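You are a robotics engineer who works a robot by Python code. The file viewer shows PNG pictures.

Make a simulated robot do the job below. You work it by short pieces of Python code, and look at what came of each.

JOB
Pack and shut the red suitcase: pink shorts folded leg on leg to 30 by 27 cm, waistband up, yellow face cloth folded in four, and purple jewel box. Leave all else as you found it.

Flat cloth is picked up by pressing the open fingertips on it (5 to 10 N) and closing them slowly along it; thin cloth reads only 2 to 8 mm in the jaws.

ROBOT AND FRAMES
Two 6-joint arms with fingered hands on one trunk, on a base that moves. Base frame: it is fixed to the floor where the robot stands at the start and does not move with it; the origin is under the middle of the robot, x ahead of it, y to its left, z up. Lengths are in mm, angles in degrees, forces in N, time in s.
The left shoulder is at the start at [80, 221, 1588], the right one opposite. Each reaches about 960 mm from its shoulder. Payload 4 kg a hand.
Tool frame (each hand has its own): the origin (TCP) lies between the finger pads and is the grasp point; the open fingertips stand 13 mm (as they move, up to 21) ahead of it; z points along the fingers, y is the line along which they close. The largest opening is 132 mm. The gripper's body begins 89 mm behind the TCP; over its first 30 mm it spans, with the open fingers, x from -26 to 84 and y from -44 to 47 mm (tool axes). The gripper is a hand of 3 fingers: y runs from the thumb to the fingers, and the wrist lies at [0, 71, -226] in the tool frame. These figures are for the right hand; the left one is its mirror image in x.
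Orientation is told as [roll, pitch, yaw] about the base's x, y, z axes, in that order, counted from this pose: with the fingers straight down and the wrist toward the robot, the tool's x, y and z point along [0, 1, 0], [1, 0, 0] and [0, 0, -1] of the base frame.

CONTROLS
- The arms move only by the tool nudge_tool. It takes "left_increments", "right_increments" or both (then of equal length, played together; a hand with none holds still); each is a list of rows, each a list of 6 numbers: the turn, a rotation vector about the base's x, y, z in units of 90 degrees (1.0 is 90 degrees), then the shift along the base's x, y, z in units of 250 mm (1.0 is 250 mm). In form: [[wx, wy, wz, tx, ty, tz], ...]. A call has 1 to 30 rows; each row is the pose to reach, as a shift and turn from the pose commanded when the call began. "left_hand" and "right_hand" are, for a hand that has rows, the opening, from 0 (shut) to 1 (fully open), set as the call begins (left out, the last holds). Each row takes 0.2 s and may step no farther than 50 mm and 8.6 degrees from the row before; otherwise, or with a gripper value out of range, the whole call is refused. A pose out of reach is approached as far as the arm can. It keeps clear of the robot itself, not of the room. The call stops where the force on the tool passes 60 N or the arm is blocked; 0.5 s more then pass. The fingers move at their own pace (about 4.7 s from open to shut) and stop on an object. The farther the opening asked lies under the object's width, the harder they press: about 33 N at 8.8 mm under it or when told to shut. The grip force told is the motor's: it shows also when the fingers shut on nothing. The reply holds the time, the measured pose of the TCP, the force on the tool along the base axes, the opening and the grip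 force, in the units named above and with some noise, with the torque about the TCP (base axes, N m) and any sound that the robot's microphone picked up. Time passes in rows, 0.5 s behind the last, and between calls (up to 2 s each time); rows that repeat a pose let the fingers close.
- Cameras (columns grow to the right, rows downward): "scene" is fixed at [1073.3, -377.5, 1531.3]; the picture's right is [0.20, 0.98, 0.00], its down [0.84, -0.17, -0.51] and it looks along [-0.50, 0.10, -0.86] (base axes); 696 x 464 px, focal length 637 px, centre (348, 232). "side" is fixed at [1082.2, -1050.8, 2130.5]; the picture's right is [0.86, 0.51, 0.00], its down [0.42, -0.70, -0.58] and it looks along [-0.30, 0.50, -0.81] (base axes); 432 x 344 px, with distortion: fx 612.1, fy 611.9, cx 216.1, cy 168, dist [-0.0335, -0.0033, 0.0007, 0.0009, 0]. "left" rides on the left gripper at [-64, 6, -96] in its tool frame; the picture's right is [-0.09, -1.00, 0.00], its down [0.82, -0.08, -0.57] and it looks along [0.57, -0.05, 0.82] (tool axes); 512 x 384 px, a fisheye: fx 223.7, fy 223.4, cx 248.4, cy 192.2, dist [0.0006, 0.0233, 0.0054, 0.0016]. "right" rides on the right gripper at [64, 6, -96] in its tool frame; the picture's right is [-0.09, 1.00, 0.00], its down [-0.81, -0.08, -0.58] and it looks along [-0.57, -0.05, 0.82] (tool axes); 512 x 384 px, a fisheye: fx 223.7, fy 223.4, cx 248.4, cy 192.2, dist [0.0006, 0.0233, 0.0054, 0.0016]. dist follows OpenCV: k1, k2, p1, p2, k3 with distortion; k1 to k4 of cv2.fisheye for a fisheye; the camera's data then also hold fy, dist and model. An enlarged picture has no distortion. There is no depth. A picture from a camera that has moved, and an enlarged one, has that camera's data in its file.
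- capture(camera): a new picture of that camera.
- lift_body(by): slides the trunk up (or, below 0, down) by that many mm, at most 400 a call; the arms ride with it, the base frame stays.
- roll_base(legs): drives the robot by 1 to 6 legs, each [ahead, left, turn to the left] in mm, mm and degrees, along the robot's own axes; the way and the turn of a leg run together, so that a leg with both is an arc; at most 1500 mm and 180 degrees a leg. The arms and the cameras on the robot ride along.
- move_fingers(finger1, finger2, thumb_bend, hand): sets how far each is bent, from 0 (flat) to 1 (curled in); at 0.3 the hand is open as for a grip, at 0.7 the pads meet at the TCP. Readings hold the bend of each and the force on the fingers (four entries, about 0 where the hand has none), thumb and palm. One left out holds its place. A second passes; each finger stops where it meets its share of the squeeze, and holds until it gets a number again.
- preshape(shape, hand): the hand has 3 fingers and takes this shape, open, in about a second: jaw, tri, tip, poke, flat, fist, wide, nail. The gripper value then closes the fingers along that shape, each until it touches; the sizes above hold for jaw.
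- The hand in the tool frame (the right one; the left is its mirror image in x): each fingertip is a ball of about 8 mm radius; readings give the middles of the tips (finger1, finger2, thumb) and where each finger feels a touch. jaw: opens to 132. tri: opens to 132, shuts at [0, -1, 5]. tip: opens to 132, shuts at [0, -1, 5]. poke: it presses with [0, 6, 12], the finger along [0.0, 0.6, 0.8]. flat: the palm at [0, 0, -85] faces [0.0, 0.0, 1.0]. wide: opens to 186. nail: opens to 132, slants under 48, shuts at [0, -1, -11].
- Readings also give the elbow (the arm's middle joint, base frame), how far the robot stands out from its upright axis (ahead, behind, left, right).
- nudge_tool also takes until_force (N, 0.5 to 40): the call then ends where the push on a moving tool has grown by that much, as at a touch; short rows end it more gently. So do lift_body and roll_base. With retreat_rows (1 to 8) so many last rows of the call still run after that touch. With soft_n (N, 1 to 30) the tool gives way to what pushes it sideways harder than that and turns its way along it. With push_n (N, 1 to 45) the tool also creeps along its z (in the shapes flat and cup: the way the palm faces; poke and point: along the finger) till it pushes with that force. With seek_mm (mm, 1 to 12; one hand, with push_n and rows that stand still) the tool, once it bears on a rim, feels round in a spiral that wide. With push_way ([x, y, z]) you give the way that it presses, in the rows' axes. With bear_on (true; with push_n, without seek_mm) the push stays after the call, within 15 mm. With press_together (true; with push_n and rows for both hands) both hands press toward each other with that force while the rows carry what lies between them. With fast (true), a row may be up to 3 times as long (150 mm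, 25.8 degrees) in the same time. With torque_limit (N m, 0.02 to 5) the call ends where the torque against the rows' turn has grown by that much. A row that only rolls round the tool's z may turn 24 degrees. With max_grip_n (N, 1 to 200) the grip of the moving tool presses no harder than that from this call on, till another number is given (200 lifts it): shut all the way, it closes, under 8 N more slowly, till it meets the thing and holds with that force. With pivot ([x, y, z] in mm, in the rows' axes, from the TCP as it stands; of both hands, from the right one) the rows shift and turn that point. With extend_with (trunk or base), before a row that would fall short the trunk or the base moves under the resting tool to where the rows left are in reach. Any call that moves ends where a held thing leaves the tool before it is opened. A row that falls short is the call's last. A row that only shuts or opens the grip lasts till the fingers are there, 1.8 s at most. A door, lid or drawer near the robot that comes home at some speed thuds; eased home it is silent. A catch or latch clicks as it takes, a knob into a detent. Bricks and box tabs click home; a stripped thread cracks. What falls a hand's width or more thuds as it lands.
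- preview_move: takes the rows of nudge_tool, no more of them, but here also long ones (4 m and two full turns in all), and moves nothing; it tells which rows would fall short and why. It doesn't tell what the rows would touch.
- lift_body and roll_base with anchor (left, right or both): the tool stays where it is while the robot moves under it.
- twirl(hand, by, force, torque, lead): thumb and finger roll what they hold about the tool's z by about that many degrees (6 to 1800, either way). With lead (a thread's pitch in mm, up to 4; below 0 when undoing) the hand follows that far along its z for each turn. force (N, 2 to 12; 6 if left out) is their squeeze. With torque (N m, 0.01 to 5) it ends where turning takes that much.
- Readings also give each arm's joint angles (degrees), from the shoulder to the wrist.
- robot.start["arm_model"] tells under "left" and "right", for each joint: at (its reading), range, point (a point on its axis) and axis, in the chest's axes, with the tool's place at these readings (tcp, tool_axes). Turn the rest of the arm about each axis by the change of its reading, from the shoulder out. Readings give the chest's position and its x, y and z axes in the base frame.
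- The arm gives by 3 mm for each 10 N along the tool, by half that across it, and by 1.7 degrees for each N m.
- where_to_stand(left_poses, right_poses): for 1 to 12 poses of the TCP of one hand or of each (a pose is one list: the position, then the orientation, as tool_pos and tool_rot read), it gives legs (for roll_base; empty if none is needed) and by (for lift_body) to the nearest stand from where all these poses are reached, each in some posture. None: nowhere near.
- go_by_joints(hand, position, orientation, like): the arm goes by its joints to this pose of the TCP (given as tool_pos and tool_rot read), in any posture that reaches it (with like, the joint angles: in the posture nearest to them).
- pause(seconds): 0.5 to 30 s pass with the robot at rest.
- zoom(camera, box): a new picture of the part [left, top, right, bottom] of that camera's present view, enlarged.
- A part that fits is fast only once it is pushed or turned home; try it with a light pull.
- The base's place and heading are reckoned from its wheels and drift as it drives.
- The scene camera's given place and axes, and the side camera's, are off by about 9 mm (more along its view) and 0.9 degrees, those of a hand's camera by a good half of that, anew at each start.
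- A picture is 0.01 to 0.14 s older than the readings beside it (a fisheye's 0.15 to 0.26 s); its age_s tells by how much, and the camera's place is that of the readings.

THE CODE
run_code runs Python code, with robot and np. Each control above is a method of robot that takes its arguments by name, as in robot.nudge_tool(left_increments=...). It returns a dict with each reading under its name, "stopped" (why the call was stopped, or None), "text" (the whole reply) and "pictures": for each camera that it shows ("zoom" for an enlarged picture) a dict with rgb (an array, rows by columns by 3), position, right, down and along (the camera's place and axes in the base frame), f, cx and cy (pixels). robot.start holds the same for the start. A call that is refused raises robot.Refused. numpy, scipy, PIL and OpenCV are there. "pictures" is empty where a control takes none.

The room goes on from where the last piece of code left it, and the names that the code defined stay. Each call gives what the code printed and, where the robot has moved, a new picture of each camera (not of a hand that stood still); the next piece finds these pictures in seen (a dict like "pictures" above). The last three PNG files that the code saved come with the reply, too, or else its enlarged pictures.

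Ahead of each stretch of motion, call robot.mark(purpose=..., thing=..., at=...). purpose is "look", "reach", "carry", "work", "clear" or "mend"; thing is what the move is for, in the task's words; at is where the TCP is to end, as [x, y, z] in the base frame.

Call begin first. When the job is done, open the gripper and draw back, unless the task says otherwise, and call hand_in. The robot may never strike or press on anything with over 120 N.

Request:
begin()

```text
The code runs in /workdir/runs/start0.
clock: 0.0
left_tool_pos: [586.4, 45.4, 986.4]
left_tool_rot: [0.1, 0.0, 0.0]
left_ft_force: [0.0, 0.0, 0.0]
left_moment: [0.0, 0.0, 0.0]
left_opening: 131.9
left_gripper_force: 0.1
left_shape: jaw
left_bend: [0.3, 0.3, 0.3]
left_finger forces: [0.0, 0.0, 0.1, 0.0, 0.1, 0.1]
left_fingertips: [[-12.7, 73.7, 5.2], [11.5, 74.3, 4.8], [0.0, -74.9, 3.6]]
left_joint angles: [-16.9, 41.3, 0.0, 35.3, 11.8, -114.7, 18.1]
left_elbow: [344.0, 141.0, 1331.0]
right_tool_pos: [427.2, -474.7, 927.7]
right_tool_rot: [0.0, 0.0, 0.0]
right_ft_force: [0.0, 0.0, 0.0]
right_moment: [0.0, 0.0, 0.0]
right_opening: 131.9
right_gripper_force: 0.1
right_shape: jaw
right_bend: [0.3, 0.3, 0.3]
right_finger forces: [0.0, 0.0, 0.1, 0.1, 0.0, 0.1]
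right_fingertips: [[11.9, 73.5, 5.4], [-11.5, 73.9, 4.8], [-0.2, -74.2, 4.4]]
right_joint angles: [31.3, 18.1, 0.0, 63.5, -21.7, -115.4, -34.7]
right_elbow: [210.0, -300.0, 1243.1]
trunk travel left (down, up): [-840.0, 0.0]
robot x, y, heading: [1.5, 4.2, 0.0]
stands out: [720.0, 290.0, 310.0, 530.0]
chest position: [4.7, -1.8, 1587.4]
chest axes: [[1.0, 0.0, -0.0029], [0.0, 1.0, 0.0011], [0.0029, -0.0011, 1.0]]
at 0 s; pictures: scene, right, left, side
```

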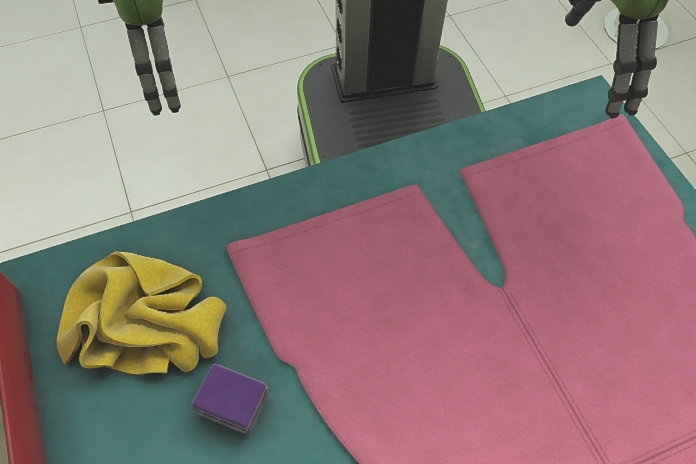

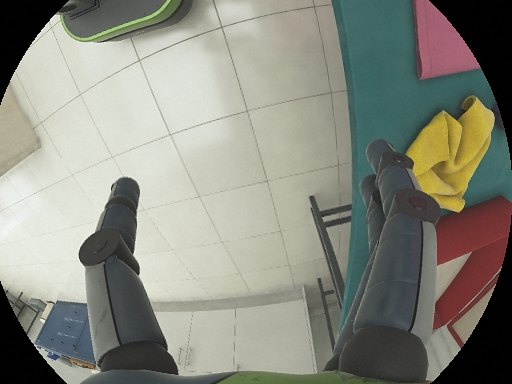

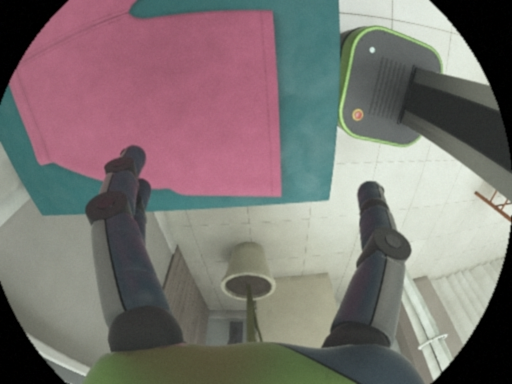

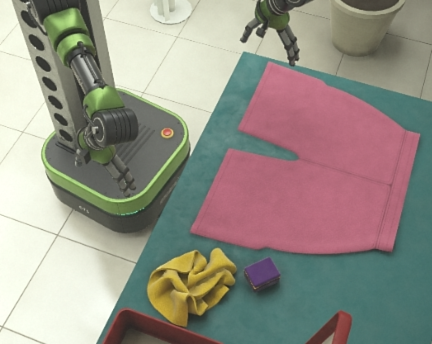

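```python
import numpy as np, cv2
from PIL import Image
s=robot.start
for k,v in s.items():
    if k not in('pictures','text'): print(k, v)
for c,p in s['pictures'].items():
    print(c,{k:(v if k!='rgb' else v.shape) for k,v in p.items()})
def save(p,name,scale=2):
    im=Image.fromarray(np.asarray(p['rgb']).astype(np.uint8))
    im=im.resize((int(im.width*scale),int(im.height*scale)),Image.LANCZOS); im.save(name)
save(s['pictures']['side'],'side.png',3)
save(s['pictures']['right'],'right.png',2.5)
save(s['pictures']['left'],'left.png',2.5)
```

```text
stopped None
clock 0.0
left_tool_pos [586.4, 45.4, 986.4]
left_tool_rot [0.1, 0.0, 0.0]
left_ft_force [0.0, 0.0, 0.0]
left_moment [0.0, 0.0, 0.0]
left_opening 131.9
left_gripper_force 0.1
left_shape jaw
left_bend [0.3, 0.3, 0.3]
left_finger forces [0.0, 0.0, 0.1, 0.0, 0.1, 0.1]
left_fingertips [[-12.7, 73.7, 5.2], [11.5, 74.3, 4.8], [0.0, -74.9, 3.6]]
left_joint angles [-16.9, 41.3, 0.0, 35.3, 11.8, -114.7, 18.1]
left_elbow [344.0, 141.0, 1331.0]
right_tool_pos [427.2, -474.7, 927.7]
right_tool_rot [0.0, 0.0, 0.0]
right_ft_force [0.0, 0.0, 0.0]
right_moment [0.0, 0.0, 0.0]
right_opening 131.9
right_gripper_force 0.1
right_shape jaw
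right_bend [0.3, 0.3, 0.3]
right_finger forces [0.0, 0.0, 0.1, 0.1, 0.0, 0.1]
right_fingertips [[11.9, 73.5, 5.4], [-11.5, 73.9, 4.8], [-0.2, -74.2, 4.4]]
right_joint angles [31.3, 18.1, 0.0, 63.5, -21.7, -115.4, -34.7]
right_elbow [210.0, -300.0, 1243.1]
trunk travel left (down, up) [-840.0, 0.0]
robot x, y, heading [1.5, 4.2, 0.0]
stands out [720.0, 290.0, 310.0, 530.0]
chest position [4.7, -1.8, 1587.4]
chest axes [[1.0, 0.0, -0.0029], [0.0, 1.0, 0.0011], [0.0029, -0.0011, 1.0]]
arm_model {'left': {'at': [-16.9, 41.26, 0.0, 35.26, 11.85, -114.67, 18.12], 'range': [[-107.0, 107.0], [-66.0, 124.0], [0.0, 0.0], [2.0, 147.0], [-164.0, 164.0], [-115.0, 115.0], [-172.0, 172.0]], 'point': [[75.0, 222.7, 103.7], [75.3, 222.6, 0.1], [146.6, 200.9, -84.2], [340.0, 142.1, -255.9], [433.5, 113.7, -318.0], [650.1, 47.9, -371.6], [605.4, 47.8, -425.4]], 'axis': [[-0.0029, 0.0011, 1.0], [-0.2907, -0.9568, 0.0002], [0.0, 0.0, 0.0], [-0.2907, -0.9568, 0.0002], [-0.9311, 0.2829, 0.2302], [-0.2393, -0.9501, 0.2], [0.6388, 0.0011, 0.7694]], 'slides': [False, False, False, False, False, False, False], 'tcp': [580.5, 47.6, -597.5], 'tool_axes': [[-0.0001, 1.0, -0.0013], [1.0, 0.0001, 0.0052], [0.0052, -0.0013, -1.0]]}, 'right': {'at': [31.35, 18.09, 0.0, 63.52, -21.73, -115.36, -34.73], 'range': [[-107.0, 107.0], [-66.0, 124.0], [0.0, 0.0], [2.0, 147.0], [-164.0, 164.0], [-115.0, 115.0], [-172.0, 172.0]], 'point': [[75.0, -219.0, 104.2], [75.3, -219.1, 0.6], [105.5, -237.4, -106.2], [206.6, -298.8, -343.6], [294.5, -352.3, -396.8], [491.1, -472.0, -430.0], [446.4, -472.2, -483.9]], 'axis': [[0.0029, -0.0011, -1.0], [-0.5202, -0.854, -0.0006], [0.0, 0.0, 0.0], [-0.5202, -0.854, -0.0006], [0.8453, -0.5148, -0.1428], [-0.4382, -0.821, 0.3659], [-0.6383, -0.0024, -0.7698]], 'slides': [False, False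, False, False, False, False, False], 'tcp': [421.7, -472.7, -656.0], 'tool_axes': [[-0.0005, 1.0, -0.0028], [1.0, 0.0005, 0.0058], [0.0058, -0.0028, -1.0]]}}
scene {'position': array([1073.3, -377.5, 1531.3]), 'right': array([0.2031, 0.9792, 0.    ]), 'down': array([ 0.8424, -0.1747, -0.5097]), 'along': array([-0.499 ,  0.1035, -0.8604]), 'f': 637.4, 'cx': 348.0, 'cy': 232.0, 'age_s': 0.117, 'rgb': (464, 696, 3)}
right {'position': array([ 432. , -410.9, 1022.6]), 'right': array([ 9.957e-01, -9.170e-02, -7.000e-04]), 'down': array([-0.0745, -0.8139,  0.5763]), 'along': array([-0.0535, -0.5738, -0.8173]), 'f': 223.7, 'cx': 248.4, 'cy': 192.2, 'fy': 223.4, 'dist': array([0.0006, 0.0233, 0.0054, 0.0016]), 'model': 'fisheye', 'age_s': 0.184, 'rgb': (384, 512, 3)}
left {'position': array([ 591.9,  -18.5, 1082.6]), 'right': array([-0.9957, -0.0931,  0.0014]), 'down': array([-0.0754,  0.8144,  0.5754]), 'along': array([-0.0547,  0.5728, -0.8179]), 'f': 223.7, 'cx': 248.4, 'cy': 192.2, 'fy': 223.4, 'dist': array([0.0006, 0.0233, 0.0054, 0.0016]), 'model': 'fisheye', 'age_s': 0.217, 'rgb': (384, 512, 3)}
side {'position': array([ 1082.2, -1050.8,  2130.5]), 'right': array([0.8587, 0.5125, 0.    ]), 'down': array([ 0.4161, -0.6972, -0.5838]), 'along': array([-0.2992,  0.5013, -0.8119]), 'f': 612.1, 'cx': 216.1, 'cy': 168.0, 'fy': 611.9, 'dist': array([-0.0335, -0.0033,  0.0007,  0.0009,  0.    ]), 'model': 'radial', 'age_s': 0.125, 'rgb': (344, 432, 3)}
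at 0 s; pictures: side.png, right.png, left.png
```

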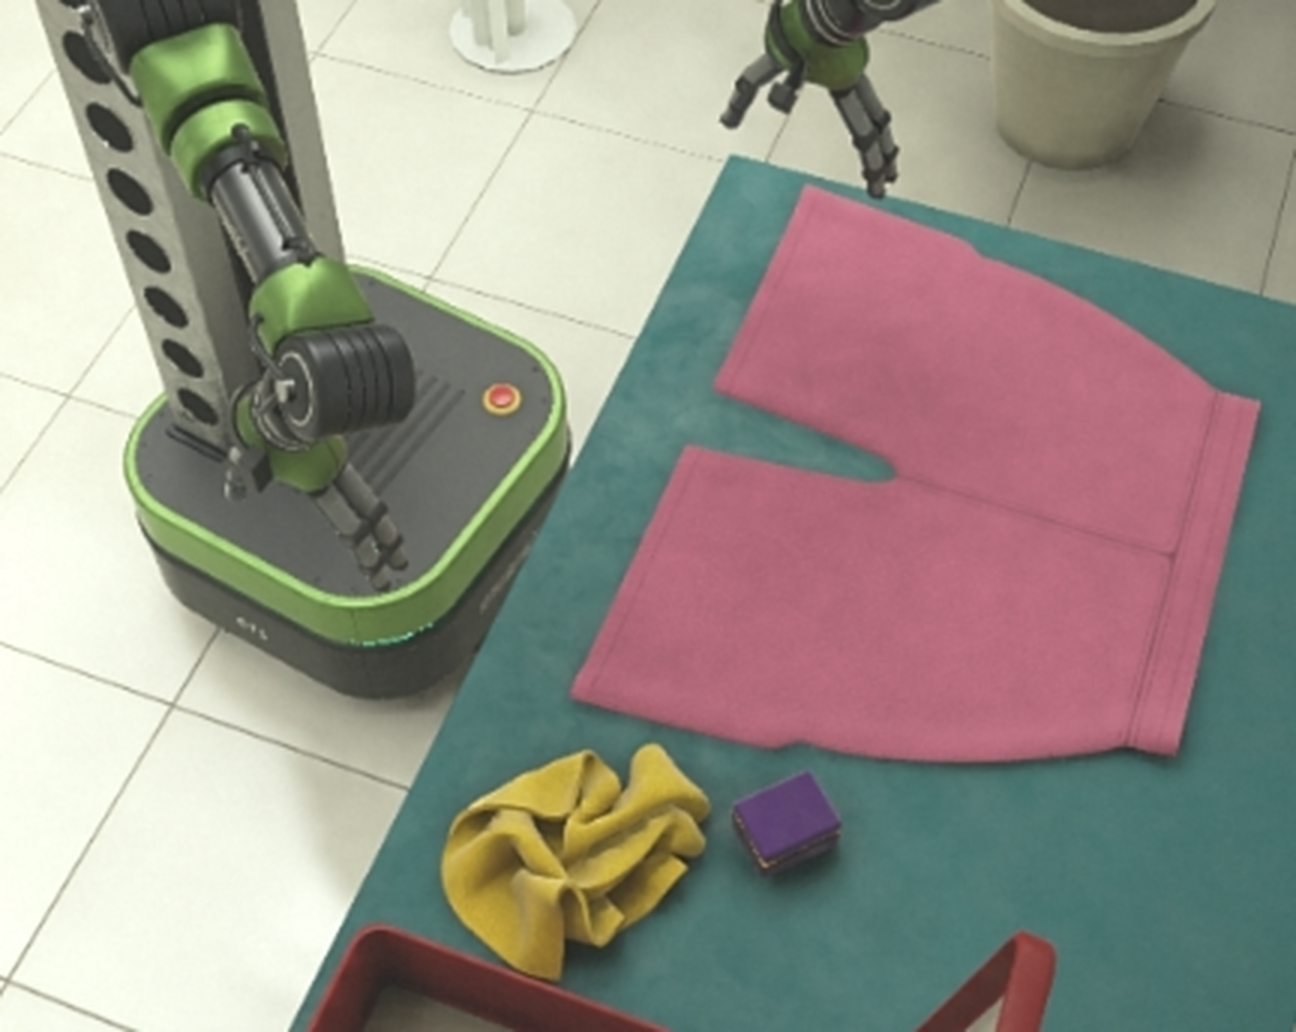

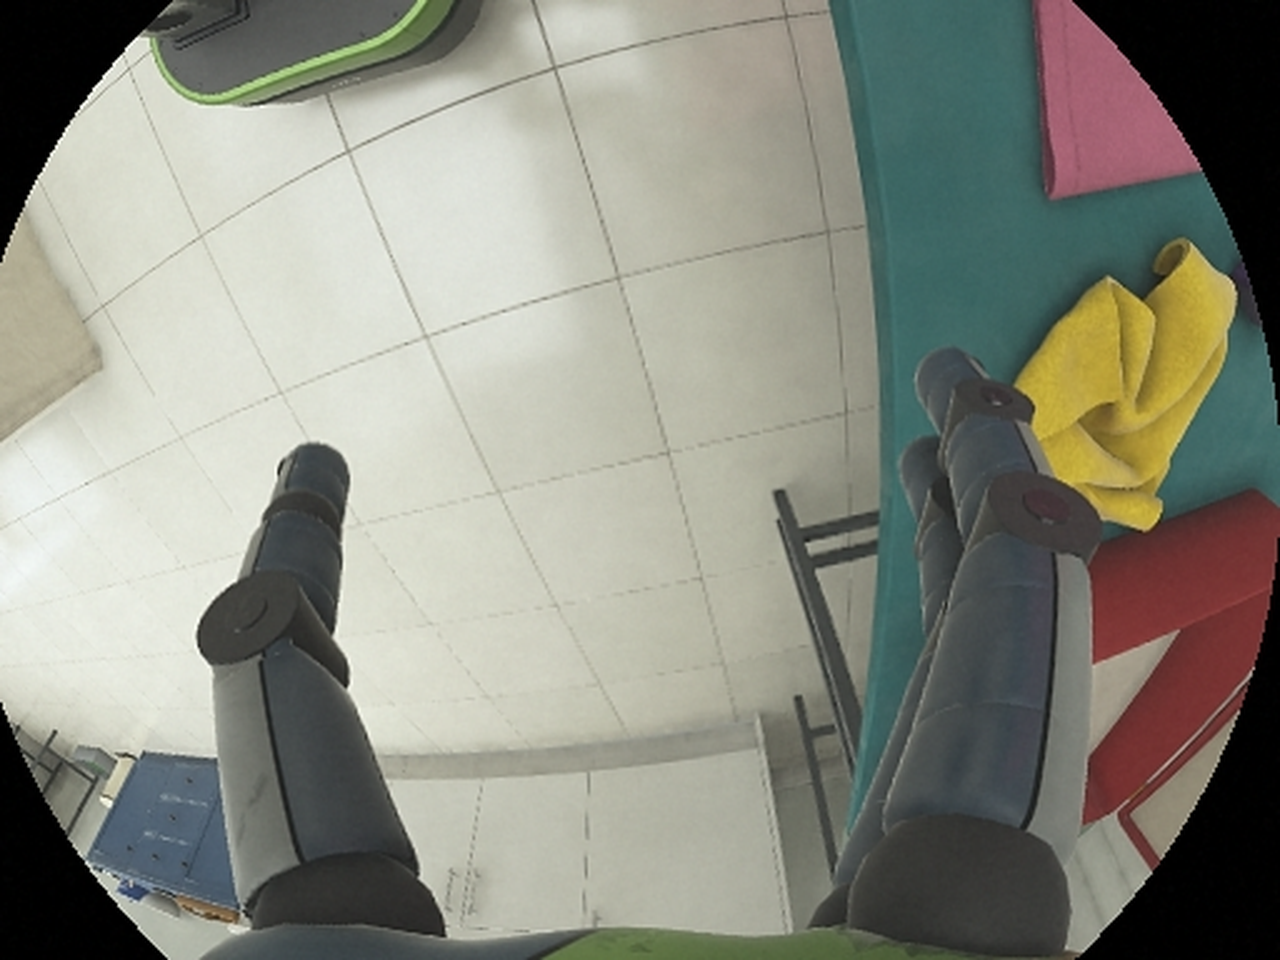

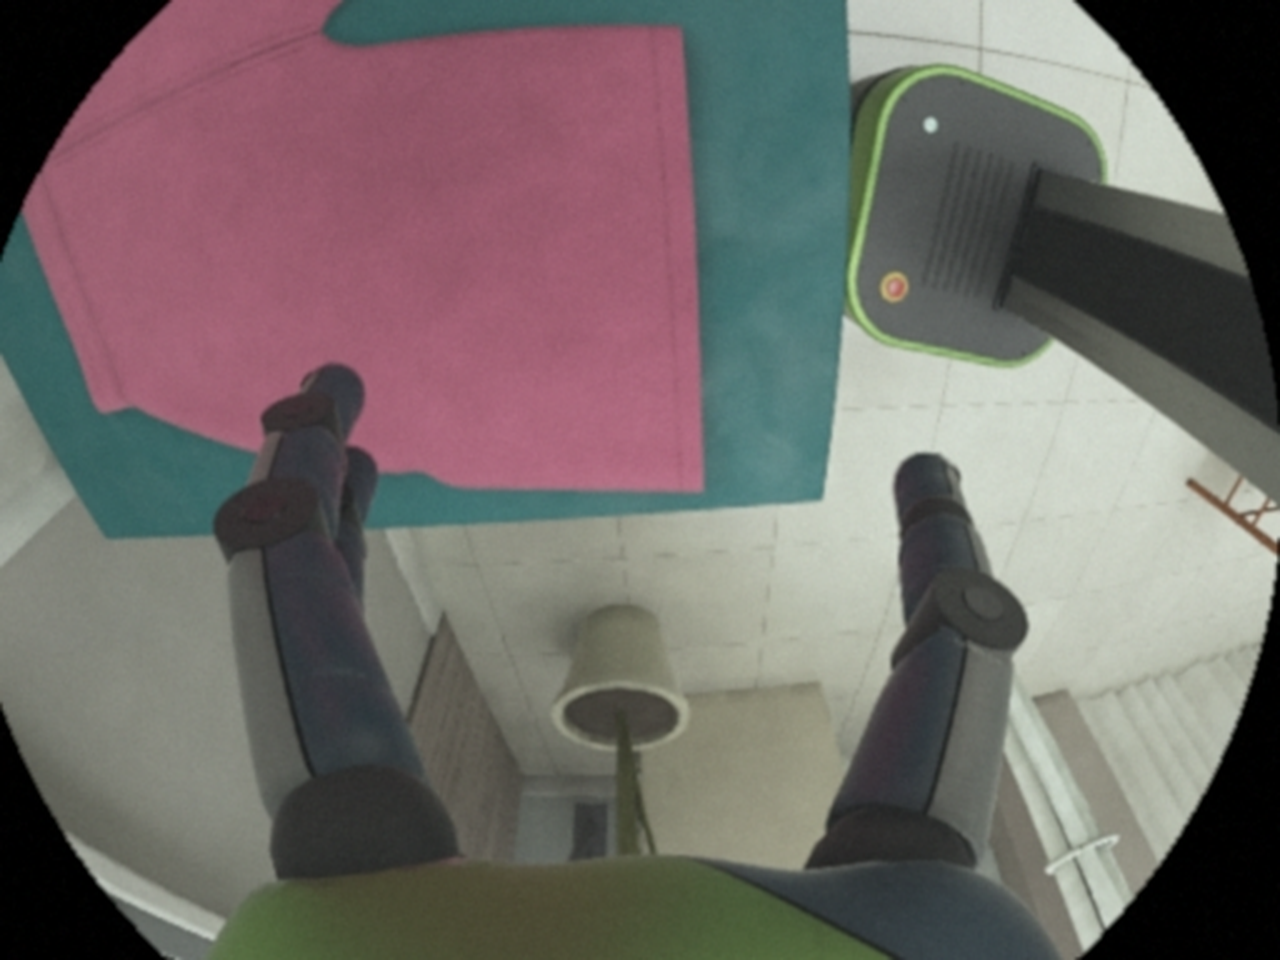

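```python
def cam_R(p): return np.array([p['right'],p['down'],p['along']],float)
def ray(p,uv):
    uv=np.array(uv,float).reshape(-1,1,2)
    K=np.array([[p['f'],0,p['cx']],[0,p.get('fy',p['f']),p['cy']],[0,0,1]],float)
    m=p.get('model')
    if m=='fisheye':
        x=(uv[:,0,0]-p['cx'])/p['f']; y=(uv[:,0,1]-p['cy'])/p.get('fy',p['f'])
        td=np.hypot(x,y); th=td.copy(); k=p['dist']
        for _ in range(30):
            f=th*(1+k[0]*th**2+k[1]*th**4+k[2]*th**6+k[3]*th**8)-td
            df=1+3*k[0]*th**2+5*k[1]*th**4+7*k[2]*th**6+9*k[3]*th**8
            th-=f/df
        s_=np.sin(th)/np.maximum(td,1e-9)
        d=np.c_[x*s_,y*s_,np.cos(th)]
    else:
        D=np.array(p['dist'],float) if m=='radial' else np.zeros(5)
        n=cv2.undistortPoints(uv,K,D).reshape(-1,2); d=np.c_[n,np.ones(len(n))]
    d=d@cam_R(p); d/=np.linalg.norm(d,axis=1)[:,None]
    return d
def proj(p,P):
    P=np.array(P,float).reshape(-1,3); c=(P-p['position'])@cam_R(p).T
    m=p.get('model'); fy=p.get('fy',p['f'])
    if m=='fisheye':
        r=np.hypot(c[:,0],c[:,1]); th=np.arctan2(r,c[:,2]); k=p['dist']
        td=th*(1+k[0]*th**2+k[1]*th**4+k[2]*th**6+k[3]*th**8)
        x=c[:,0]/np.maximum(r,1e-9)*td; y=c[:,1]/np.maximum(r,1e-9)*td
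    else:
        z=np.where(c[:,2]>1,c[:,2],np.nan); x=c[:,0]/z; y=c[:,1]/z
        if m=='radial':
            k1,k2,p1,p2,k3=p['dist']; r2=x*x+y*y; g=1+k1*r2+k2*r2**2+k3*r2**3
            x,y=x*g+2*p1*x*y+p2*(r2+2*x*x), y*g+p1*(r2+2*y*y)+2*p2*x*y
    return np.c_[p['f']*x+p['cx'],fy*y+p['cy']]
def onz(p,uv,z):
    d=ray(p,uv); o=np.array(p['position']); t=(z-o[2])/d[:,2]; return o+d*t[:,None]
def tri(*obs):
    A=np.zeros((3,3));b=np.zeros(3);L=[]
    for p,uv in obs:
        d=ray(p,uv)[0];o=np.array(p['position']);M=np.eye(3)-np.outer(d,d);A+=M;b+=M@o;L.append((M,o))
    X=np.linalg.solve(A,b); return X.round(1),[round(float(np.linalg.norm(M@(X-o))),1) for M,o in L]
P0=s['pictures']; sc,sd,R_,L_=P0['scene'],P0['side'],P0['right'],P0['left']
print('tablecorner',tri((sc,(601,75)),(sd,(730/3,154/3)),(L_,(823/2.5,498/2.5))))
print('L outer hem',tri((sc,(624,115)),(sd,(806/3,185/3)),(L_,(703/2.5,491/2.5))))
print('L inner hem',tri((sc,(461,170)),(sd,(715/3,388/3)),(L_,(682/2.5,27/2.5))))
print('R inner hem',tri((sc,(417,184)),(sd,(686/3,446/3))))
print('R outer hem',tri((sc,(226,245)),(sd,(571/3,695/3)),(R_,(1052/2.5,198/2.5))))
print('crotch',tri((sc,(501,288)),(sd,(895/3,473/3)),(L_,(324/2.5,33/2.5))))
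print('L waist',tri((sd,(1260/3,402/3)),(L_,(101/2.5,412/2.5))))
z1=robot.zoom(camera='scene',box=[30,230,290,450])
z2=robot.zoom(camera='side',box=[90,220,380,344])
z3=robot.zoom(camera='right',box=[400,60,512,380])
```

```text
tablecorner (array([454.3, 159.4, 822.7]), [17.8, 12.9, 5.0])
L outer hem (array([530.4, 169.1, 811.8]), [17.8, 13.3, 7.3])
L inner hem (array([569.4, -86.4, 783.8]), [18.9, 13.3, 7.4])
R inner hem (array([ 606.4, -183.7,  832.6]), [7.2, 7.2])
R outer hem (array([ 634. , -437.1,  796.8]), [14.1, 8.3, 8.3])
crotch (array([758.1, -85.5, 774.5]), [20.6, 15.4, 7.5])
L waist (array([1019.4,  176.2,  774.9]), [7.9, 7.9])
at 0 s; pictures: 002_zoom.png, 003_zoom.png, 004_zoom.png
```

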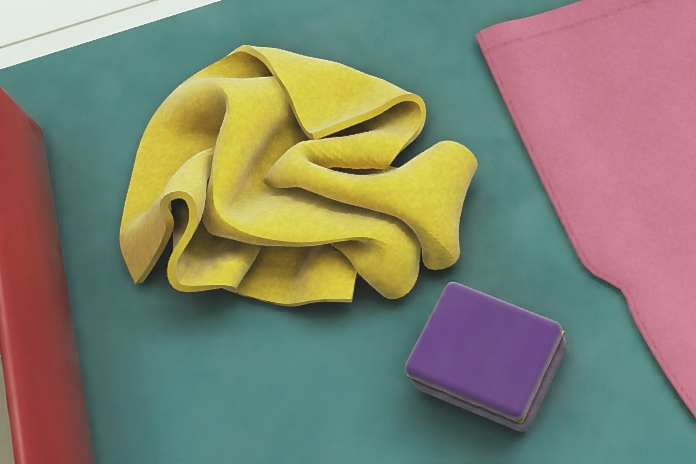

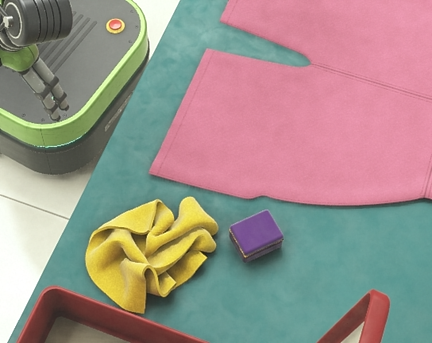

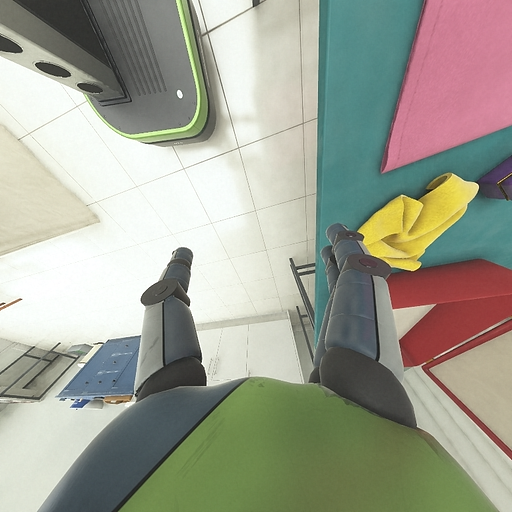

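```python
Z={}
def zm(name,cam,box):
    r=robot.zoom(camera=cam,box=box); Z[name]=r['pictures']['zoom']; return Z[name]
a=zm('sc_R',"scene",[100,40,220,120])
b=zm('sc_L',"scene",[560,50,680,130])
c=zm('sd_L',"side",[225,0,325,80])
print({k:v for k,v in a.items() if k!='rgb'})
print({k:v for k,v in c.items() if k!='rgb'})
```

```text
{'position': array([1073.3, -377.5, 1531.3]), 'right': array([0.2031, 0.9792, 0.    ]), 'down': array([ 0.8424, -0.1747, -0.5097]), 'along': array([-0.499 ,  0.1035, -0.8604]), 'f': 3697.0, 'cx': 1438.4, 'cy': 1113.6, 'age_s': 0.117}
{'position': array([ 1082.2, -1050.8,  2130.5]), 'right': array([0.8587, 0.5125, 0.    ]), 'down': array([ 0.4161, -0.6972, -0.5838]), 'along': array([-0.2992,  0.5013, -0.8119]), 'f': 2604.9, 'cx': -35.4, 'cy': 718.1, 'age_s': 0.125}
at 0 s; pictures: 005_zoom.png, 006_zoom.png, 007_zoom.png
```

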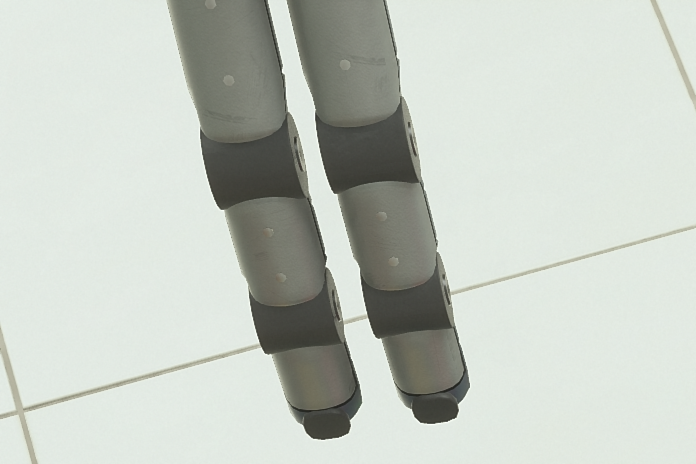

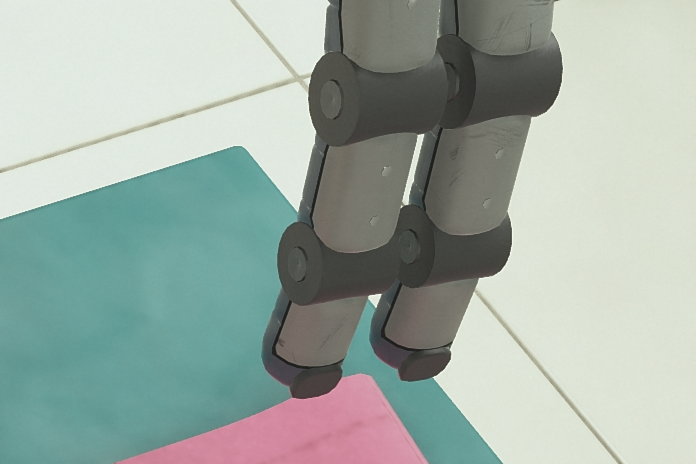

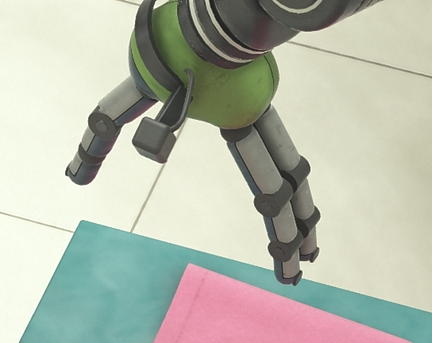

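```python
a=zm('sd_R',"side",[60,130,160,210])
b=zm('sc_hem',"scene",[390,150,600,290])
c=zm('sd_hem',"side",[205,105,305,185])
```

```text
at 0 s; pictures: 008_zoom.png, 009_zoom.png, 010_zoom.png
```

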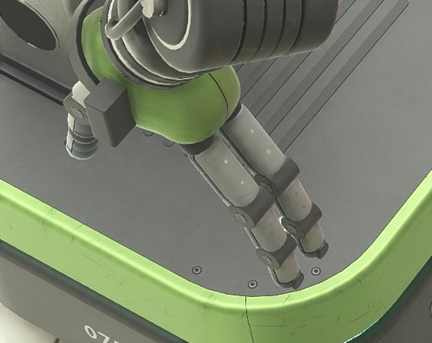

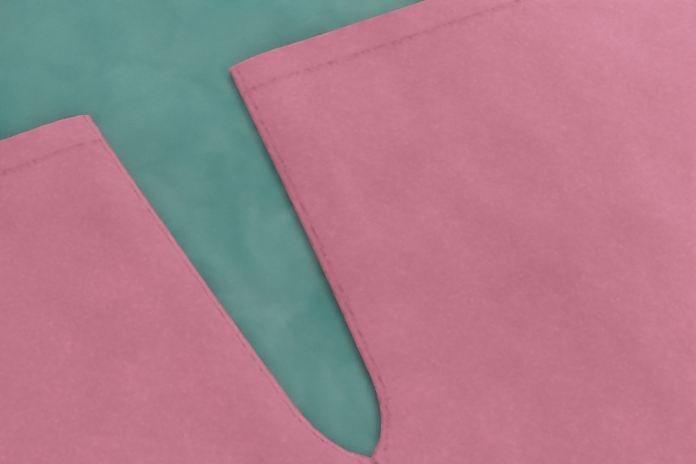

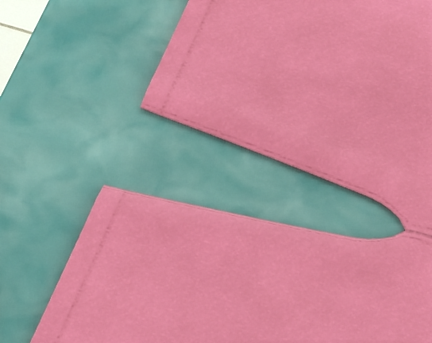

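```python
from scipy.spatial.transform import Rotation as Rot
from scipy.optimize import least_squares
R0=np.array([[0,1,0],[1,0,0],[0,0,-1]],float).T  # columns = tool axes
def Rtool(rpy): return Rot.from_euler('xyz',rpy,degrees=True).as_matrix()@R0
def tips(r,h):
    return np.array(r[h+'_tool_pos'])+np.array(r[h+'_fingertips'])@Rtool(r[h+'_tool_rot']).T
tl,tr=tips(s,'left'),tips(s,'right'); print(tl,tr)
for n,t in (('sc_R',tr),('sc_L',tl),('sd_L',tl),('sd_R',tr)): print(n,proj(Z[n],t).round(0))
print('L',proj(L_,tl)*2.5,'R',proj(R_,tr)*2.5)
CORR={c:np.zeros(6) for c in('scene','side','left','right')}
def corr(p,cam,x=None):
    x=CORR[cam] if x is None else x
    q=dict(p); Rc=cam_R(p)
    if cam in('left','right') and p.get('model')!='fisheye':
        raise Exception('zoom of hand cam: use corr_zoom')
    q['position']=np.array(p['position'])+x[3:]@Rc
    Rn=Rot.from_rotvec(np.radians(x[:3])).as_matrix().T@Rc
    q['right'],q['down'],q['along']=Rn; return q
known=[('scene',Z['sc_R'],(400+34,392),tr[0]),('scene',Z['sc_R'],(325,407),tr[1]),
 ('scene',Z['sc_L'],(300,357),tl[0]),('scene',Z['sc_L'],(409,340),tl[1]),
 ('side',Z['sd_L'],(288,273),tl[0]),('side',Z['sd_L'],(307,250),tl[1]),('side',Z['sd_L'],(79,173),tl[2]),
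 ('side',Z['sd_R'],(314,246),tr[0]),('side',Z['sd_R'],(289,278),tr[1]),
 ('left',L_,(333/2.5,395/2.5),tl[0]),('left',L_,(927/2.5,484/2.5),tl[2]),
 ('right',R_,(950/2.5,381/2.5),tr[0]),('right',R_,(315/2.5,475/2.5),tr[2])]
pts={'tc':(0,[('scene',Z['sc_L'],(241,144)),('side',Z['sd_L'],(81,219)),('left',L_,(823/2.5,498/2.5))]),
'Lo':(4,[('scene',Z['sc_L'],(370,373)),('side',Z['sd_L'],(189,263)),('left',L_,(703/2.5,491/2.5))]),
'Li':(4,[('scene',Z['sc_hem'],(231,67)),('side',Z['sd_hem'],(141,106)),('left',L_,(682/2.5,27/2.5))]),
'Ri':(4,[('scene',Z['sc_hem'],(88,115)),('side',Z['sd_hem'],(105,185))]),
'cr':(4,[('scene',Z['sc_hem'],(372,457)),('side',Z['sd_hem'],(405,231)),('left',L_,(324/2.5,33/2.5))]),
'Ro':(4,[('scene',z1['pictures']['zoom'],(476,34)),('side',z2['pictures']['zoom'],(150,172)),('right',R_,(1052/2.5,198/2.5))]),
'Lw':(4,[('side',sd,(1260/3,402/3)),('left',L_,(101/2.5,412/2.5))]),
'Wm':(4,[('side',sd,(1172/3,555/3)),('scene',sc,(612,466))]),
}
del pts['Wm']
cams=list(CORR)
def resid(x,verbose=False):
    C={c:x[6*i:6*i+6] for i,c in enumerate(cams)}; zt=x[24]; r=[]
    for c in cams:
        k=1 if c in('scene','side') else .55
        r+=list(C[c][:3]/(0.55*k))+list(C[c][3:]/(np.array([5,5,8])*k))
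    for c,p,uv,X in known:
        q=corr(p,c,C[c]); d=ray(q,uv)[0]; v=X-q['position']; e=np.cross(d,v); r+=list(e/1.5)
        if verbose: print(c,np.linalg.norm(e).round(1))
    for i,(n,(dz,obs)) in enumerate(pts.items()):
        X=np.array([x[25+2*i],x[26+2*i],zt+dz])
        for c,p,uv in obs:
            q=corr(p,c,C[c]); d=ray(q,uv)[0]; v=X-q['position']; e=np.cross(d,v); r+=list(e/(1.5 if c in('scene','side') else 2.5))
            if verbose: print(n,c,np.linalg.norm(e).round(1),X.round(0))
    return np.array(r)
x0=np.r_[np.zeros(24),790,np.tile([600,0],len(pts))]
o=least_squares(resid,x0); resid(o.x,True); print(o.x[:24].reshape(4,6).round(2),o.x[24])
print(np.sqrt(np.diag(np.linalg.inv(o.jac.T@o.jac)))[24])
```

```text
[[660.1         32.70909505 981.17784225]
 [660.7         56.90836006 981.62007859]
 [511.5         45.40628318 982.80000548]] [[ 500.7 -462.8  922.3]
 [ 501.1 -486.2  922.9]
 [ 353.  -474.9  923.3]]
sc_R [[516. 389.]
 [407. 405.]
 [414. -72.]]
sc_L [[ 398.  342.]
 [ 515.  324.]
 [ 164. -187.]]
sd_L [[278. 295.]
 [297. 271.]
 [ 78. 195.]]
sd_R [[313. 259.]
 [289. 289.]
 [ 88. 163.]]
L [[292.49306824 382.30079176]
 [309.7978649  472.78317133]
 [925.23603422 483.30361093]] R [[952.43863672 387.03475492]
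 [934.73510559 475.048915  ]
 [319.92694229 483.59471693]]
scene 0.8
scene 0.8
scene 0.5
scene 0.7
side 1.5
side 1.3
side 2.7
side 0.6
side 1.2
left 0.8
left 0.8
right 0.9
right 0.7
tc scene 0.6 [433. 196. 780.]
tc side 0.5 [433. 196. 780.]
tc left 2.2 [433. 196. 780.]
Lo scene 0.8 [522. 193. 784.]
Lo side 0.5 [522. 193. 784.]
Lo left 0.8 [522. 193. 784.]
Li scene 0.1 [573. -88. 784.]
Li side 0.5 [573. -88. 784.]
Li left 0.8 [573. -88. 784.]
Ri scene 0.1 [ 586. -156.  784.]
Ri side 0.1 [ 586. -156.  784.]
cr scene 0.4 [766. -89. 784.]
cr side 1.9 [766. -89. 784.]
cr left 5.1 [766. -89. 784.]
Ro scene 2.2 [ 634. -432.  784.]
Ro side 1.9 [ 634. -432.  784.]
Ro right 2.8 [ 634. -432.  784.]
Lw side 0.1 [1018.  158.  784.]
Lw left 0.3 [1018.  158.  784.]
[[ 1.000e-02  8.700e-01 -1.600e-01  6.160e+00 -7.000e-01 -2.060e+00]
 [-3.600e-01 -1.500e-01  1.300e-01  9.300e-01 -5.300e-01  1.576e+01]
 [ 1.800e-01 -4.000e-01  8.000e-02 -4.580e+00 -4.800e-01 -9.970e+00]
 [-6.000e-02 -8.000e-02 -1.400e-01  6.400e-01  1.140e+00  1.320e+00]] 780.4294665171781
1.8350342125337709
at 0 s; pictures: none, as the robot has not moved
```

```python
for i,c in enumerate(cams): CORR[c]=o.x[6*i:6*i+6].copy()
ZT=780.
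def top(p,z,xr=(400,1150),yr=(-1000,300),res=1.0,grid=50,name=None):
    # picture: up = +x, left = +y
    xs=np.arange(xr[1],xr[0],-res); ys=np.arange(yr[1],yr[0],-res)
    X,Y=np.meshgrid(xs,ys,indexing='ij'); uv=proj(p,np.c_[X.ravel(),Y.ravel(),np.full(X.size,z)])
    uv=np.nan_to_num(uv,nan=-10).astype(np.float32)
    im=cv2.remap(np.asarray(p['rgb']).astype(np.uint8),uv[:,0].reshape(X.shape),uv[:,1].reshape(X.shape),cv2.INTER_CUBIC)
    raw=im.copy()
    if grid:
        ov=im.copy()
        for x in range(int(np.ceil(xr[0]/grid)*grid),int(xr[1]),grid):
            v=int(round((xr[1]-x)/res)); cv2.line(ov,(0,v),(im.shape[1],v),(255,255,255),1)
        for y in range(int(np.ceil(yr[0]/grid)*grid),int(yr[1]),grid):
            u=int(round((yr[1]-y)/res)); cv2.line(ov,(u,0),(u,im.shape[0]),(255,255,255),1)
        im=cv2.addWeighted(ov,.3,im,.7,0)
        for x in range(int(np.ceil(xr[0]/grid)*grid),int(xr[1]),grid):
            v=int(round((xr[1]-x)/res)); cv2.putText(im,str(x),(2,v-2),0,.4,(0,0,255),1)
        for y in range(int(np.ceil(yr[0]/grid)*grid),int(yr[1]),grid):
            u=int(round((yr[1]-y)/res)); cv2.putText(im,str(y),(u+2,12),0,.35,(0,0,255),1)
    if name: Image.fromarray(im).save(name)
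    return im if grid else raw
top(corr(sd,'side'),783,xr=(350,1350),yr=(-1000,350),name='top_side.png')
top(corr(sc,'scene'),783,xr=(350,1350),yr=(-1000,350),name='top_scene.png');
```

```text
at 0 s; pictures: top_side.png, top_scene.png
```

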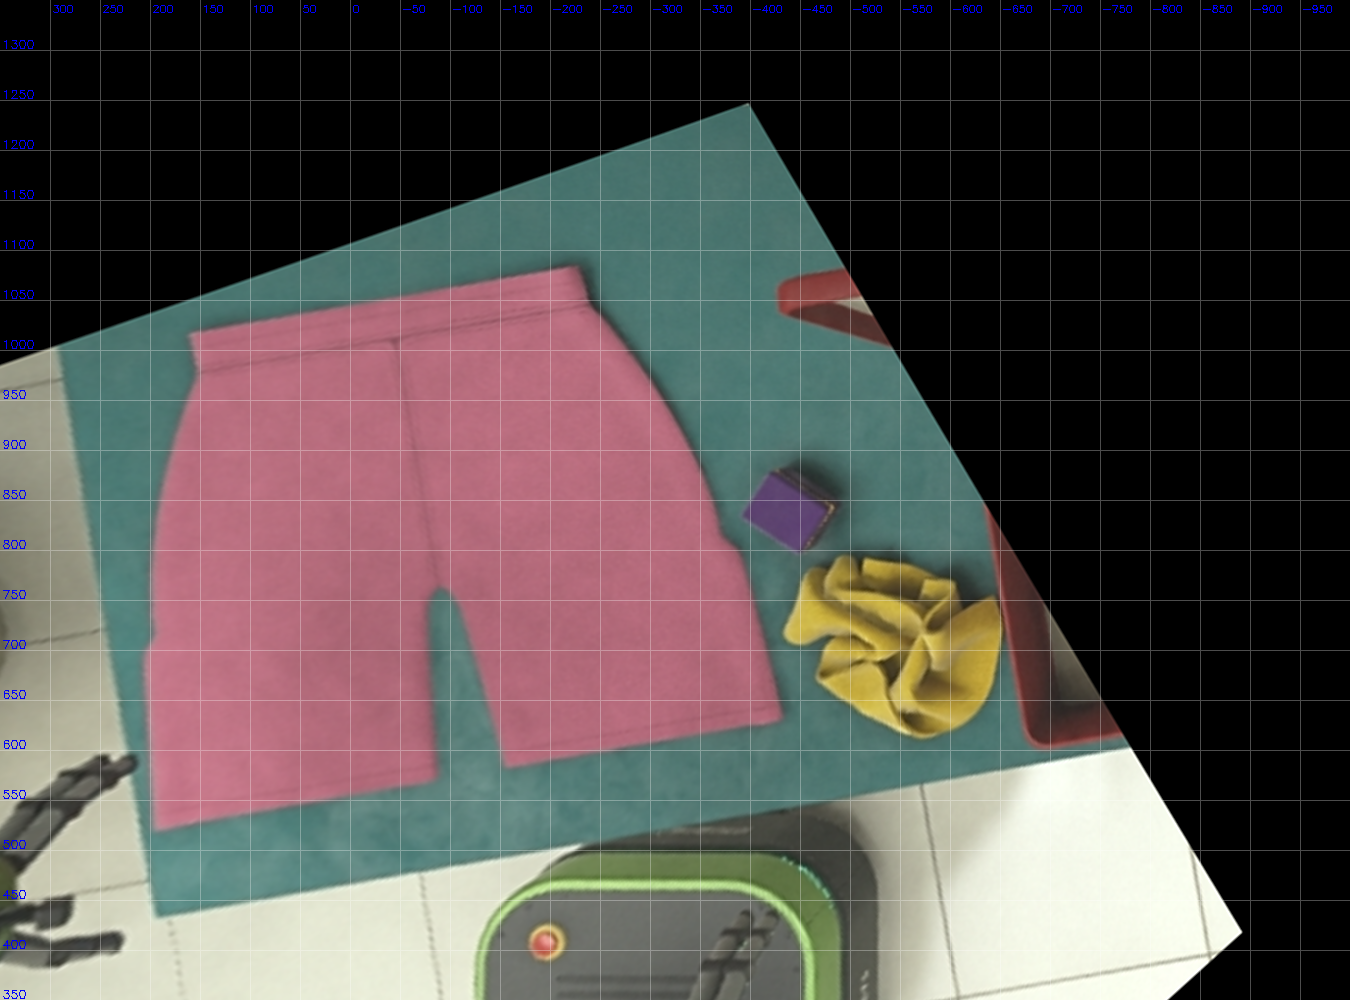

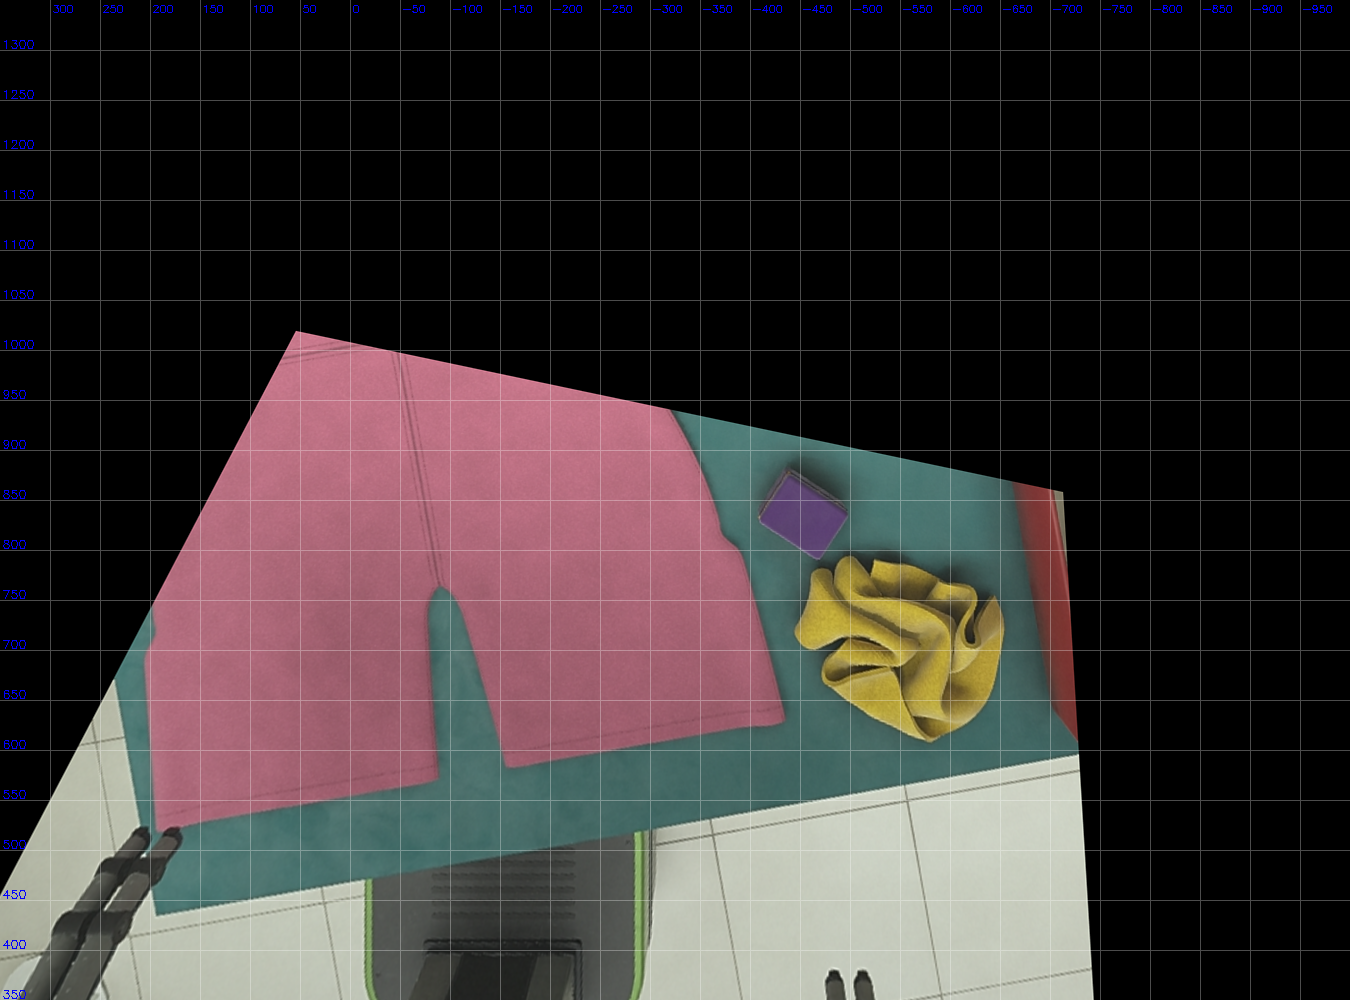

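```python
AM=s['arm_model']
def rv(a,ang):
    a=np.array(a,float); a/=np.linalg.norm(a); c,s_=np.cos(ang),np.sin(ang)
    K=np.array([[0,-a[2],a[1]],[a[2],0,-a[0]],[-a[1],a[0],0]]); return np.eye(3)+s_*K+(1-c)*K@K
JI=[0,1,3,4,5,6]
def fk(h,q):
    m=AM[h]; R=np.eye(3); t=np.zeros(3); P=[];A=[]
    for j in JI:
        p=np.array(m['point'][j]); a=np.array(m['axis'][j])
        P.append(R@p+t); A.append(R@a)
        Rj=rv(a,np.radians(q[j]-m['at'][j])); t=t+R@(p-Rj@p); R=R@Rj
    return R@np.array(m['tcp'])+t, R@np.array(m['tool_axes']).T, np.array(P), np.array(A)
def chest_of(x,y,hd,z):
    Rc=rv([0,0,1],np.radians(hd)); return np.array([x,y,z])+Rc@np.array([3,-6,0])*0,Rc
def ik(h,pos,R,chest,q0,it=60):
    c,Rc=chest; p=Rc.T@(np.array(pos)-c); Rt=Rc.T@R; q=np.array(q0,float); rg=np.array(AM[h]['range'])
    for _ in range(it):
        x,Rx,P,A=fk(h,q); e=np.r_[p-x,300*Rot.from_matrix(Rt@Rx.T).as_rotvec()]
        if np.linalg.norm(e)<.3: break
        J=np.r_[np.cross(A,x-P).T,300*A.T]
        dq=J.T@np.linalg.solve(J@J.T+100*np.eye(6),e); dq*=min(1,.4/np.abs(dq).max())
        q[JI]+=np.degrees(dq); q=np.clip(q,rg[:,0],rg[:,1])
    x,Rx,P,A=fk(h,q); e=np.r_[p-x,300*Rot.from_matrix(Rt@Rx.T).as_rotvec()]
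    return q,np.linalg.norm(e),P@Rc.T+c
def margin(h,q):
    rg=np.array(AM[h]['range']); return np.minimum(q-rg[:,0],rg[:,1]-q)[JI].min()
TH=10.0
Rtb=rv([0,0,1],np.radians(TH))
def W(u,v,z=0): return Rtb@np.array([u,v,z],float)
def T(P): return np.array(P,float)@Rtb
for n,uv in dict(Lo=(806,185),Li=(715,388),Ri=(686,446),Ro=(571,695),cr=(895,473),Lw=(1260,402),Rw=(1178,754),Wm=(1172,555),Ln=(977,252),Rn=(795,741)).items():
    print(n,T(onz(corr(sd,'side'),(uv[0]/3,uv[1]/3),784)).round(0))
print('table edge',T(onz(corr(sd,'side'),[(730/3,154/3),(291/3,1030/3),(1295/3,304/3)],780)).round(0))
# reach map: straight-down hand at table height by yaw, for several trunk heights
for cz in (1450,1300,1150):
  print('chest',cz)
  for yaw in (0,45,90,135,180,-135,-90,-45):
    row=''
    for x in range(300,1101,100):
        best=None
        for q0 in ([0,40,0,60,0,-90,0],[0,40,0,60,0,-60,120],[0,40,0,60,0,-60,-120]):
            q,e,P=ik('right',[x,-220,795],Rtool([0,0,yaw]),chest_of(0,0,0,cz),q0)
            if e<1 and (best is None or margin('right',q)>best): best=margin('right',q)
        row+=' %4s'%('-' if best is None else int(best))
    print('%5d'%yaw,row)
```

```text
Lo [[549.  99. 784.]]
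Li [[ 551. -184.  784.]]
Ri [[ 549. -257.  784.]]
Ro [[ 549. -535.  784.]]
cr [[ 736. -220.  784.]]
Lw [[1030.  -21.  784.]]
Rw [[1032. -411.  784.]]
Wm [[ 988. -220.  784.]]
Ln [[735.  70. 784.]]
Rn [[ 736. -510.  784.]]
table edge [[ 460.  118.  780.]
 [ 460. -871.  780.]
 [1042.  117.  780.]]
chest 1450
    0     -    -    -    -    -    -    -    -    -
   45     -    -    1   18    -    -    -    -    -
   90    17   19   22   30    -    -    -    -    -
  135    35   45   50   54   18    -    -    -    -
  180     -    -    -    -    -    -    -    -    -
 -135    35   45   50   54   18    -    -    -    -
  -90    17   19   22   29    -    -    -    -    -
  -45     -    -    1   18    -    -    -    -    -
chest 1300
    0     -    -    -    -    -    -    -    -    -
   45     -    -    -    -    -    -    -    -    -
   90     -    0    3    9   20    -    -    -    -
  135     9   21   29   33   41    -    -    -    -
  180     -    -    -    -    -    -    -    -    -
 -135     9   21   29   33   41    -    -    -    -
  -90     -    0    3    9   20    -    -    -    -
  -45     -    -    -    -    -    -    -    -    -
chest 1150
    0     -    -    -    -    -    -    -    -    -
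   45     -    -    -    -    -    -    -    -    -
   90     -    -    -    -    3    -    -    -    -
  135     -    3    7   13   23   38    -    -    -
  180     -    -    -    -    -    -    -    -    -
 -135     -    2    7   13   23   38    -    -    -
  -90     -    -    -    -    3    -    -    -    -
  -45     -    -    -    -    -    -    -    -    -
at 0 s; pictures: none, as the robot has not moved
```

```python
Rc_=corr(R_,'right'); SD=corr(sd,'side'); SC=corr(sc,'scene')
print('leg foot',T(onz(Rc_,[(780/2.5,490/2.5),(799/2.5,697/2.5)],0)).round(0))
print('case front-left bottom (scene)',T(onz(SC,[(21,292),(45,462)],780)).round(0))
print('case rim corner',tri((SD,(372/3,928/3)),(Rc_,(1090/2.5,662/2.5))))
for z in (860,880,900): print(z,T(onz(SD,[(372/3,928/3),(665/3,1028/3),(310/3,1028/3)],z)).round(0).tolist(),T(onz(SC,[(0,400),(8,462)],z)).round(0).tolist())
print('lid top',[T(onz(SD,[(1030/3,935/3)],z)).round(0) for z in (1100,1150,1200,1250)])
print('estop',tri((SD,(501/3,398/3)),(corr(L_,'left'),(894/2.5,287/2.5))))
print('column foot',[onz(SC,[(342,100),(436,88)],z).round(0).tolist() for z in (200,250)])
r=robot.zoom(camera='right',box=[380,180,512,370]); Z['r_case']=r['pictures']['zoom']
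r=robot.zoom(camera='right',box=[280,150,400,370])
r=robot.zoom(camera='side',box=[0,0,200,240])
```

```text
leg foot [[  512. -1300.     0.]
 [  517. -2229.     0.]]
case front-left bottom (scene) [[ 513. -802.  780.]
 [ 738. -805.  780.]]
case rim corner (array([ 667.6, -688.1,  884.8]), [30.2, 30.2])
860 [[506.0, -803.0, 860.0], [730.0, -797.0, 860.0], [497.0, -885.0, 860.0]] [[684.0, -812.0, 860.0], [751.0, -812.0, 860.0]]
880 [[512.0, -809.0, 880.0], [732.0, -803.0, 880.0], [503.0, -891.0, 880.0]] [[693.0, -805.0, 880.0], [759.0, -805.0, 880.0]]
900 [[518.0, -816.0, 900.0], [735.0, -810.0, 900.0], [510.0, -896.0, 900.0]] [[702.0, -797.0, 900.0], [766.0, -797.0, 900.0]]
lid top [array([[ 939., -749., 1100.]]), array([[ 936., -772., 1150.]]), array([[ 933., -795., 1200.]]), array([[ 930., -818., 1250.]])]
estop (array([144.9, 135.7, 258.5]), [0.9, 0.9])
column foot [[[-113.0, -116.0, 200.0], [-105.0, 153.0, 200.0]], [[-69.0, -125.0, 250.0], [-61.0, 133.0, 250.0]]]
at 0 s; pictures: 011_zoom.png, 012_zoom.png, 013_zoom.png
```

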